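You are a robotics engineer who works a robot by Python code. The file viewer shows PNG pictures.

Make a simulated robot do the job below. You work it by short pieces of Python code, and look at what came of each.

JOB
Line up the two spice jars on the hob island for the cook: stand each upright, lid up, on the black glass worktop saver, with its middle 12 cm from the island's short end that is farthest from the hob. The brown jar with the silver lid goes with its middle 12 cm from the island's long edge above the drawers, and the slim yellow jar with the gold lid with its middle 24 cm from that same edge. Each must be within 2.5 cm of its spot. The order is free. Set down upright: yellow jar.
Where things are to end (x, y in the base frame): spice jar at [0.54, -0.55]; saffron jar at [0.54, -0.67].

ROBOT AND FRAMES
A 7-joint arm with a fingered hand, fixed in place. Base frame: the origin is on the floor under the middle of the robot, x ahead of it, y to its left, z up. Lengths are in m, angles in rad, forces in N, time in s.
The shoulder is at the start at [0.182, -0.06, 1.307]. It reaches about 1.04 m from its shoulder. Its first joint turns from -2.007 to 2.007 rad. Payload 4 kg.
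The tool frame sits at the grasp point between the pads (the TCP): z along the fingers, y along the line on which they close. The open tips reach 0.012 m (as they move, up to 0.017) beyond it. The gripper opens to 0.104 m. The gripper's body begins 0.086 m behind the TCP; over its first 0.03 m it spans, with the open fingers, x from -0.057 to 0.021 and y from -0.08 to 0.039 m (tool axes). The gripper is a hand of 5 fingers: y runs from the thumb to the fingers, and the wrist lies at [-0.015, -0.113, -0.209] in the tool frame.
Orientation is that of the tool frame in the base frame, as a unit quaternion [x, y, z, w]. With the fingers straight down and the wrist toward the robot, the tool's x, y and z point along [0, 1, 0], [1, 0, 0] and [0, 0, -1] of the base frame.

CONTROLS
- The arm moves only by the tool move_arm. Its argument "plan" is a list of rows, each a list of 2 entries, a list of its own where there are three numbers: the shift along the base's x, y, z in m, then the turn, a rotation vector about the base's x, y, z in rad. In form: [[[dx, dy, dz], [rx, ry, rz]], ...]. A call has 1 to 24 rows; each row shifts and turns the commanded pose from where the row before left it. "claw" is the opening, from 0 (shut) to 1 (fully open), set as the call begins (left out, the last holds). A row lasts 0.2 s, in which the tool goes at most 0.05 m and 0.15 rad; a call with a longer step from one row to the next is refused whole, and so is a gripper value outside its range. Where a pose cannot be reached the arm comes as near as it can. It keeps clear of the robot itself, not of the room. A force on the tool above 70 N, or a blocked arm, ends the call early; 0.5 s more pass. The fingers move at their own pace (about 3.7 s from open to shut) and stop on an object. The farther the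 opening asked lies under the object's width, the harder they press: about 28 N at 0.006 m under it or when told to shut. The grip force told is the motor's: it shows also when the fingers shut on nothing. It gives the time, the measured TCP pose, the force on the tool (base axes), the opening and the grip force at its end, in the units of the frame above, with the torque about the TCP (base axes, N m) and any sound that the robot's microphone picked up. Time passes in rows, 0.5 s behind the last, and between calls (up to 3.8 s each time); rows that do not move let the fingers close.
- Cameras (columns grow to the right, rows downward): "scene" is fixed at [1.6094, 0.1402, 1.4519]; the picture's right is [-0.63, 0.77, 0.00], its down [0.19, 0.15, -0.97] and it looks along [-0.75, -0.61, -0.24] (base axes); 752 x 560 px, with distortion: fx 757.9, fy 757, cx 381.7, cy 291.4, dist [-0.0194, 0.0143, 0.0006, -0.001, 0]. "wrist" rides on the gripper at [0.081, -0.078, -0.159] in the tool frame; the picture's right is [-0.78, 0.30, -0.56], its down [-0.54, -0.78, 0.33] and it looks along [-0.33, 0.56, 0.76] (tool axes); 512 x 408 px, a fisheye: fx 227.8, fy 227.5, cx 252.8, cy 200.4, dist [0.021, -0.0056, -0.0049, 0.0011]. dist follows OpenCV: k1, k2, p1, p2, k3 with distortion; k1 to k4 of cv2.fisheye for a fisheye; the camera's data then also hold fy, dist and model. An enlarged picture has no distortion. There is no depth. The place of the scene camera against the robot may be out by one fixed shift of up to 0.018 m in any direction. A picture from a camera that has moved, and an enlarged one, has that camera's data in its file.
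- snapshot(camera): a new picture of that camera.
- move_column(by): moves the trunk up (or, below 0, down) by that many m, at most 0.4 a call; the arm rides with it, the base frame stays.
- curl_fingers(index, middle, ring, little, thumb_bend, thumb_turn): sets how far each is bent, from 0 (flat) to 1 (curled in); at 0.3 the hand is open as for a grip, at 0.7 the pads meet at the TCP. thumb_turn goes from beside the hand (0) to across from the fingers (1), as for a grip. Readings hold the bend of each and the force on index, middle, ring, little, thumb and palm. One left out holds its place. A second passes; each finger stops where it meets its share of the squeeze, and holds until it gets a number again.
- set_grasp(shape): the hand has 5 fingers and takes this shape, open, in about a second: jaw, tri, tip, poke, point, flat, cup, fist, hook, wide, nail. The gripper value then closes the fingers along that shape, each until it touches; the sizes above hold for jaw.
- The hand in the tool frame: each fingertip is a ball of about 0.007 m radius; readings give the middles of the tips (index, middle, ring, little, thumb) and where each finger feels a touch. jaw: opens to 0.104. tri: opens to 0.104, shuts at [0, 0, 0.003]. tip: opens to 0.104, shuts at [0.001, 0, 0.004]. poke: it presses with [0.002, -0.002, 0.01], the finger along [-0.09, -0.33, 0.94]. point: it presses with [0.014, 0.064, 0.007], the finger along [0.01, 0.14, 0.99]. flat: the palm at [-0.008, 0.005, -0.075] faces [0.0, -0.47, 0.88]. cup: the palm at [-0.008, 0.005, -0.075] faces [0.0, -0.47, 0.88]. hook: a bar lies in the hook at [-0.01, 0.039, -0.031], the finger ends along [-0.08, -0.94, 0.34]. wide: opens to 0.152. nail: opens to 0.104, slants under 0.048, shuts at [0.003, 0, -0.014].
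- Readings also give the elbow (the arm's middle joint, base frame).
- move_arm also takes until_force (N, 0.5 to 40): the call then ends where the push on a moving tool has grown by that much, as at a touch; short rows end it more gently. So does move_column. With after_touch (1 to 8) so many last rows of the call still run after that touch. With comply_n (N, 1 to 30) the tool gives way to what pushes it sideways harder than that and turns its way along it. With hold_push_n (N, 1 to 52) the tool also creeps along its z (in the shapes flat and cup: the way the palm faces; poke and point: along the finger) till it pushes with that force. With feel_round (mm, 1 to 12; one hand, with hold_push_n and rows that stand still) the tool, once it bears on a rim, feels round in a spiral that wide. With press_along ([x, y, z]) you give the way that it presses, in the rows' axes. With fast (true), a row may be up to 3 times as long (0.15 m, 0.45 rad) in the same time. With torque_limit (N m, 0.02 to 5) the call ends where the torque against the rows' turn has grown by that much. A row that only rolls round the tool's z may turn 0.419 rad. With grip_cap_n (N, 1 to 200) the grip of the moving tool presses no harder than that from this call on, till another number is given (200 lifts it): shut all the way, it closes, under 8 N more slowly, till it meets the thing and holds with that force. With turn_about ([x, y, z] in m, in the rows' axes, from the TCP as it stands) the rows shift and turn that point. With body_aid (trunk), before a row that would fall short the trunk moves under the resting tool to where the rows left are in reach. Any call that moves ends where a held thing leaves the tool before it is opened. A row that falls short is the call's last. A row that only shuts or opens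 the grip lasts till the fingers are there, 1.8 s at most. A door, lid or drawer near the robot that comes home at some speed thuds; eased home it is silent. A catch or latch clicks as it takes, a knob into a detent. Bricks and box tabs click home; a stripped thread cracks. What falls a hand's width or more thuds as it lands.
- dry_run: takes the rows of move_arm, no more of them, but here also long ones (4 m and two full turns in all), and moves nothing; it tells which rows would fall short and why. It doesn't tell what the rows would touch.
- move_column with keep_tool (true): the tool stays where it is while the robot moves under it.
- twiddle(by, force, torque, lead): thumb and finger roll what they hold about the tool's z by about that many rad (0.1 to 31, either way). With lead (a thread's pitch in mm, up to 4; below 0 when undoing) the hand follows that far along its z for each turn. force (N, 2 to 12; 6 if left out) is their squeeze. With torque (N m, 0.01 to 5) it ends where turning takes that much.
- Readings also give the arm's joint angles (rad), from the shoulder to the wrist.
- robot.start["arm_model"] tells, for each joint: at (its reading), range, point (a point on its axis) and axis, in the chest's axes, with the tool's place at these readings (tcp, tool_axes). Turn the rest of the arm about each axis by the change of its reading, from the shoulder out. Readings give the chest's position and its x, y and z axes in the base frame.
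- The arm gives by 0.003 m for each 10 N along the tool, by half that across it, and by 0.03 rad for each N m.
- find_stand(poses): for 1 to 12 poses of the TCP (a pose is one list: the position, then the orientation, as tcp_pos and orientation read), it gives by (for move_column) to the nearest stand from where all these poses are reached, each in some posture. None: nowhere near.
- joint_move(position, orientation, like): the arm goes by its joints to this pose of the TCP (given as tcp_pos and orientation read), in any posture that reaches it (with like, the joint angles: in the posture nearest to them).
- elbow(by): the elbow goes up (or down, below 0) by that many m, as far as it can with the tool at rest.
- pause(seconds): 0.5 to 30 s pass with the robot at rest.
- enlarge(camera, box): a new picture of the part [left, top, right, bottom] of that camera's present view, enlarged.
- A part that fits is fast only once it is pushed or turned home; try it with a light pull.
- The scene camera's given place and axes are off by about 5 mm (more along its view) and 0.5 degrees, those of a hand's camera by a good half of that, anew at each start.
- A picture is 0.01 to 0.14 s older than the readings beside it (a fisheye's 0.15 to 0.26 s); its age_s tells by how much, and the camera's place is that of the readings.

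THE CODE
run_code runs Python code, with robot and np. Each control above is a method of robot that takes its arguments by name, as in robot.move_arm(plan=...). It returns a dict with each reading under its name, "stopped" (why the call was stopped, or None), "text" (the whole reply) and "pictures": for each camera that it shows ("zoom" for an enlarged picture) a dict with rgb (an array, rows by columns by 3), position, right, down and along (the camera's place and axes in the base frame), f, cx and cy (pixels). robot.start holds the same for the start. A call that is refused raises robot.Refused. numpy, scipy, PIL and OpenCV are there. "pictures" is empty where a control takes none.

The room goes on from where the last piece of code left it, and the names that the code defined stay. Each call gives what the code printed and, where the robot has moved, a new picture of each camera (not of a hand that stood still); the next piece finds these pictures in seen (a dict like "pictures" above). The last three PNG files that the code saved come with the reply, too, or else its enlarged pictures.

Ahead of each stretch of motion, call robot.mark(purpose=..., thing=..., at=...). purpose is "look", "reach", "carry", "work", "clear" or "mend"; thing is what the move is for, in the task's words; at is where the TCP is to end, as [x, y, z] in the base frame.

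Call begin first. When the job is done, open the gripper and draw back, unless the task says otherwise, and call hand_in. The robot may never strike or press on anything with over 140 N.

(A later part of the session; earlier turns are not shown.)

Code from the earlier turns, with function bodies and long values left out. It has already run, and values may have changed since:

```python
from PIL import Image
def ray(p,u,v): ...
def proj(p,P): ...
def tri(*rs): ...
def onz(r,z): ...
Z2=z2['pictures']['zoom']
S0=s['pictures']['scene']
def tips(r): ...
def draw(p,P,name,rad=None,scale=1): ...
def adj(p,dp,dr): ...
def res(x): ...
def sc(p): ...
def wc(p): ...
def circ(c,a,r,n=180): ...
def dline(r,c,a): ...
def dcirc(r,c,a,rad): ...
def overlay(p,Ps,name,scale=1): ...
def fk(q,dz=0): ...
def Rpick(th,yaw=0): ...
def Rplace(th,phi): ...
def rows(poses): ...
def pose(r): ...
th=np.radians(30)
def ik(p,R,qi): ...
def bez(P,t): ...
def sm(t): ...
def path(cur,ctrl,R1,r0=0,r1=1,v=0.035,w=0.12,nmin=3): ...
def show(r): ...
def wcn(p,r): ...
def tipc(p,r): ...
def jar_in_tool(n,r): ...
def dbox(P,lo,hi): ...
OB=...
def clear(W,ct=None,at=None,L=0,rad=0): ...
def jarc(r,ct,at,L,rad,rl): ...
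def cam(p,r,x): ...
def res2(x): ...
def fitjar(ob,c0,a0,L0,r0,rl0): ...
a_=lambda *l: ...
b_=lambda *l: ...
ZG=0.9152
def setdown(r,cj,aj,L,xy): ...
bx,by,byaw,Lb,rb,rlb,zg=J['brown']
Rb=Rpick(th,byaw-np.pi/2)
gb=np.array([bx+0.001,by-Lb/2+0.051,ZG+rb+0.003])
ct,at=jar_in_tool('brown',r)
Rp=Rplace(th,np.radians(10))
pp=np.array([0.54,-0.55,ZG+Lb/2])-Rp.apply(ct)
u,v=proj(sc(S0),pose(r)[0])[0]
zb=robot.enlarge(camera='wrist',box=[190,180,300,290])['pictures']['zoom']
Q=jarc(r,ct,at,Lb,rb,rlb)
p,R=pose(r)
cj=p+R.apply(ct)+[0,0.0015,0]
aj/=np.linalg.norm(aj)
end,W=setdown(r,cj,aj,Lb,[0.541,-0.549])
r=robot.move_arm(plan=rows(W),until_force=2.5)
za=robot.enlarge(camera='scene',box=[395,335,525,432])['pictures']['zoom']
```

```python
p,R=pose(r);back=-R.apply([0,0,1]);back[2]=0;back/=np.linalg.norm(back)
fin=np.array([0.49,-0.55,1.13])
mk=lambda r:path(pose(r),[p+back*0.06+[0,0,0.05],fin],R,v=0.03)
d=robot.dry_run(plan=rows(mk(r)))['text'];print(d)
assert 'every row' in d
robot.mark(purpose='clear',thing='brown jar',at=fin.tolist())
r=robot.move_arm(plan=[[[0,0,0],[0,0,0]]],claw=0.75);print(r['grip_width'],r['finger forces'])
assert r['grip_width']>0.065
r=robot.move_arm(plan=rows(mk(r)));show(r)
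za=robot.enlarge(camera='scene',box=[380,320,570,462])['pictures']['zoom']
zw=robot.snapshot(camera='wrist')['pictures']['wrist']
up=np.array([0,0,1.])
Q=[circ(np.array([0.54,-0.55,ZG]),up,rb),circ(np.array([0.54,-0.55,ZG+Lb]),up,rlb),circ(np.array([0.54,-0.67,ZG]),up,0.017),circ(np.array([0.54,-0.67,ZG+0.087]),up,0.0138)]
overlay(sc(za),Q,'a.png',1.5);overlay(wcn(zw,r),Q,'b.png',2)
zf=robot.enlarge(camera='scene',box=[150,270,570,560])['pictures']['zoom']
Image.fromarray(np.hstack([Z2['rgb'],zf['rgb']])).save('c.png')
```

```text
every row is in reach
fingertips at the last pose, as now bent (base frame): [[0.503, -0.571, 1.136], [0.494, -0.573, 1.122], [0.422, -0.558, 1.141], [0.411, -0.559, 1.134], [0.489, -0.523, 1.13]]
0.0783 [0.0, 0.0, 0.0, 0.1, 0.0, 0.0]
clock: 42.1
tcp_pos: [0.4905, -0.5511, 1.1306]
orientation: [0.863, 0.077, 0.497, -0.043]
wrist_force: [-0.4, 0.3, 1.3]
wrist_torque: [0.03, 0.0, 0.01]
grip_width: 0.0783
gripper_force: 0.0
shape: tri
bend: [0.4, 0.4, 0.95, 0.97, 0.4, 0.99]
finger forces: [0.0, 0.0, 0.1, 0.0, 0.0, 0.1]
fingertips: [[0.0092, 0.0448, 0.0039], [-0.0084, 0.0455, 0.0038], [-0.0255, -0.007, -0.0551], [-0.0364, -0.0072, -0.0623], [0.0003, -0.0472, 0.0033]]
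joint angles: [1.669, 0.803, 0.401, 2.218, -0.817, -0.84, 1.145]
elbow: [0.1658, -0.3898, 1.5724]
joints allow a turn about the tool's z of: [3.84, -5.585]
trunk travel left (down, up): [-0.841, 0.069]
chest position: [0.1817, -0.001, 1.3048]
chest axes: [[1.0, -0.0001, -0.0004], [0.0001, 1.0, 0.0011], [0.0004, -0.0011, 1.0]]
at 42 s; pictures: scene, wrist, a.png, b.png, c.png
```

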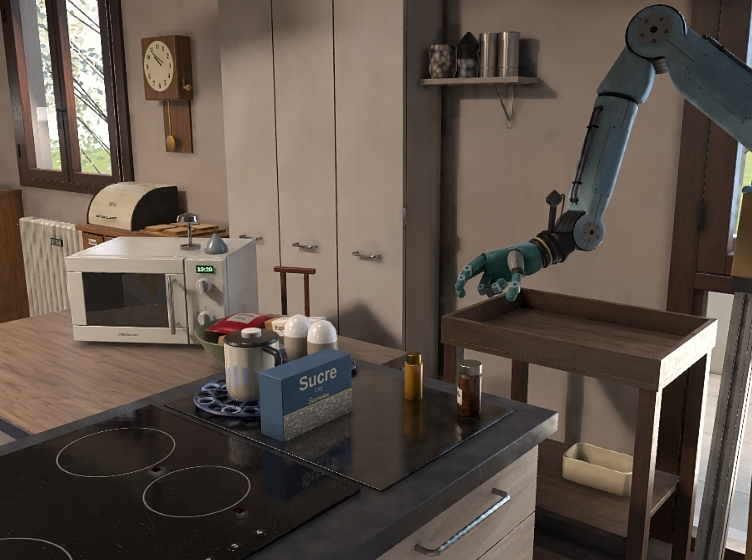

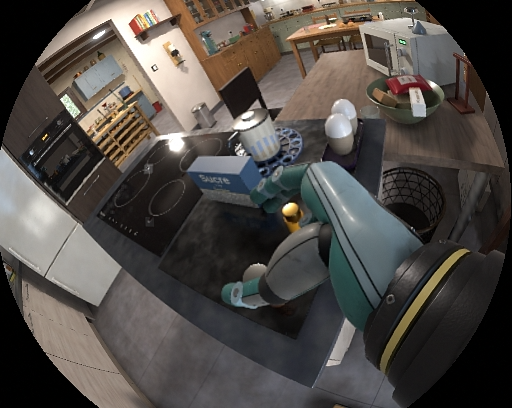

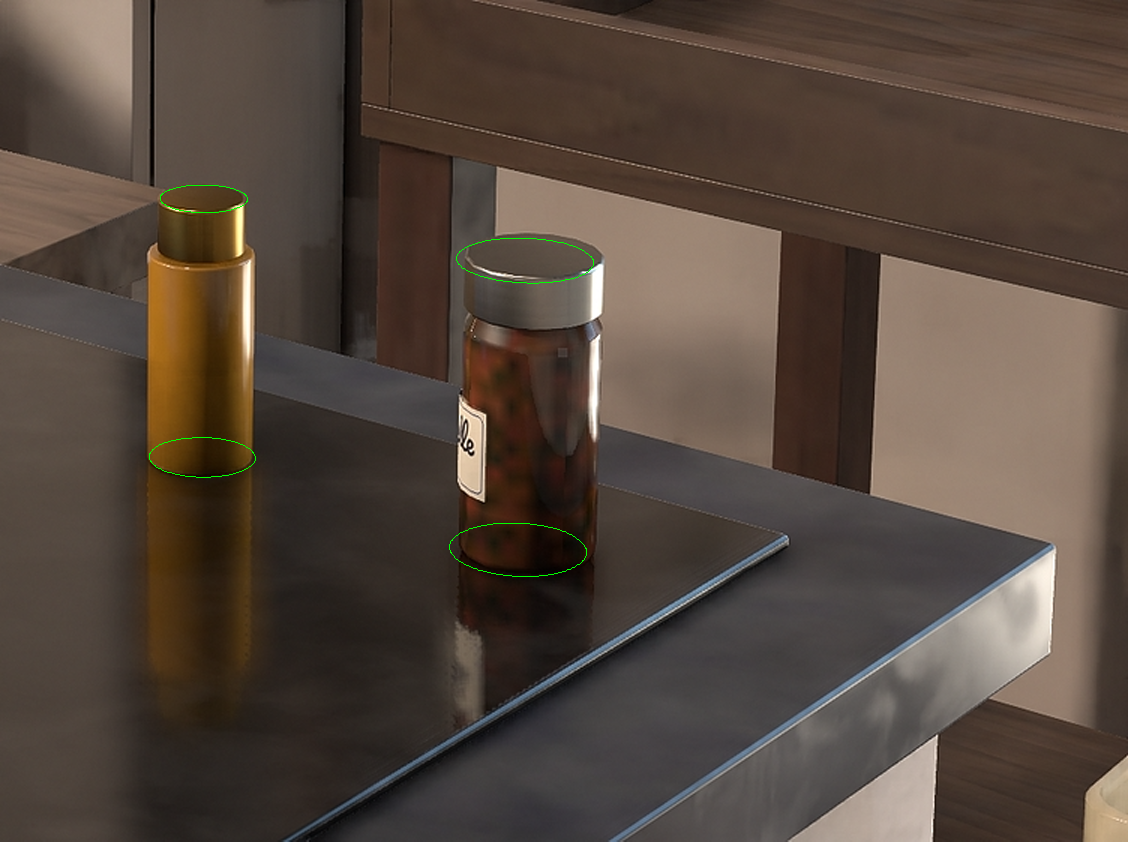

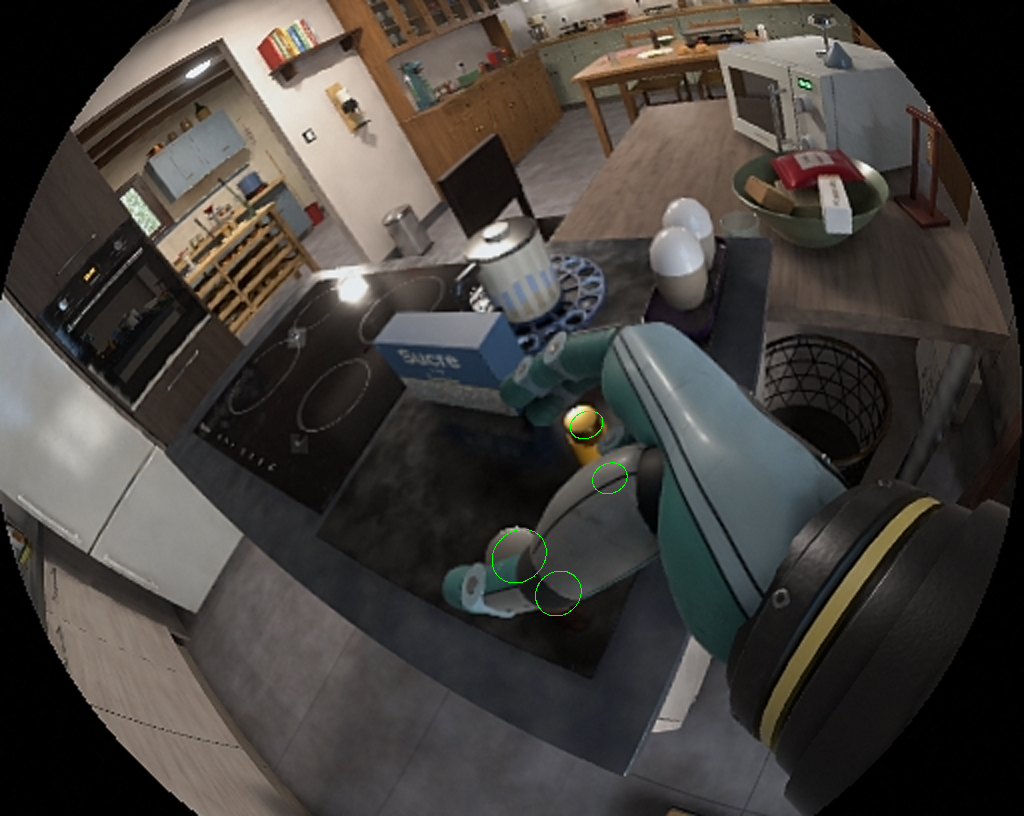

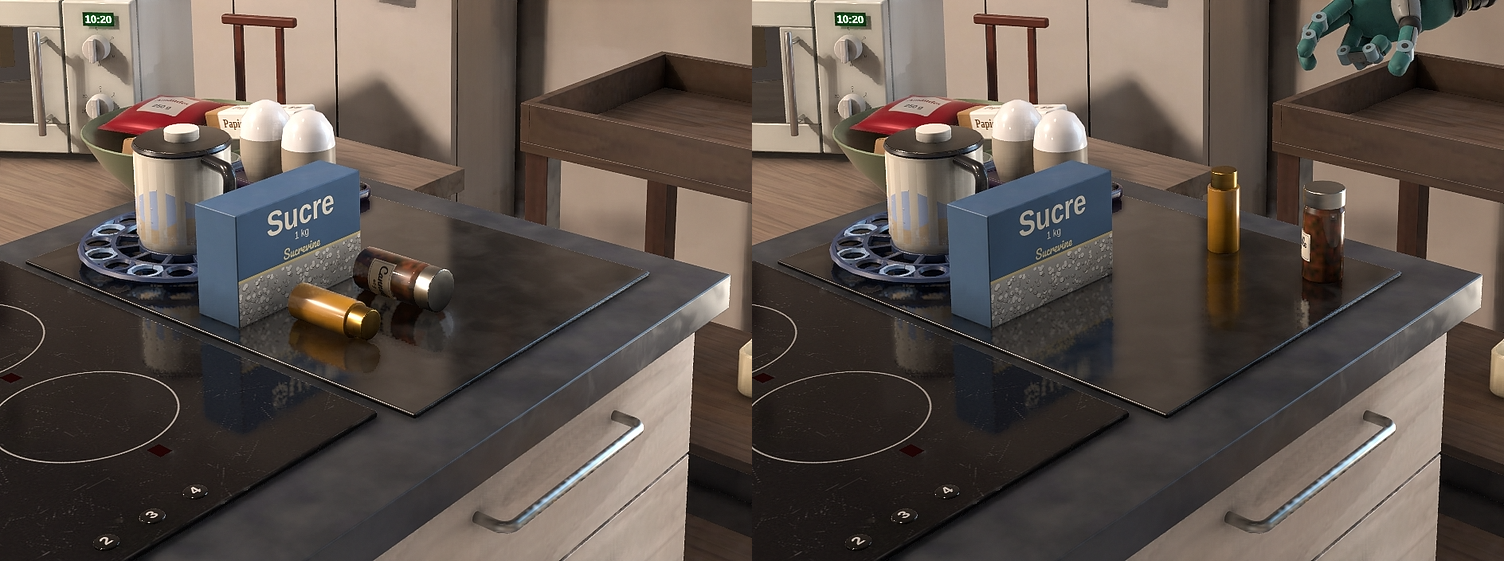

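Request:
hand_in()

```text
Handed in.
```

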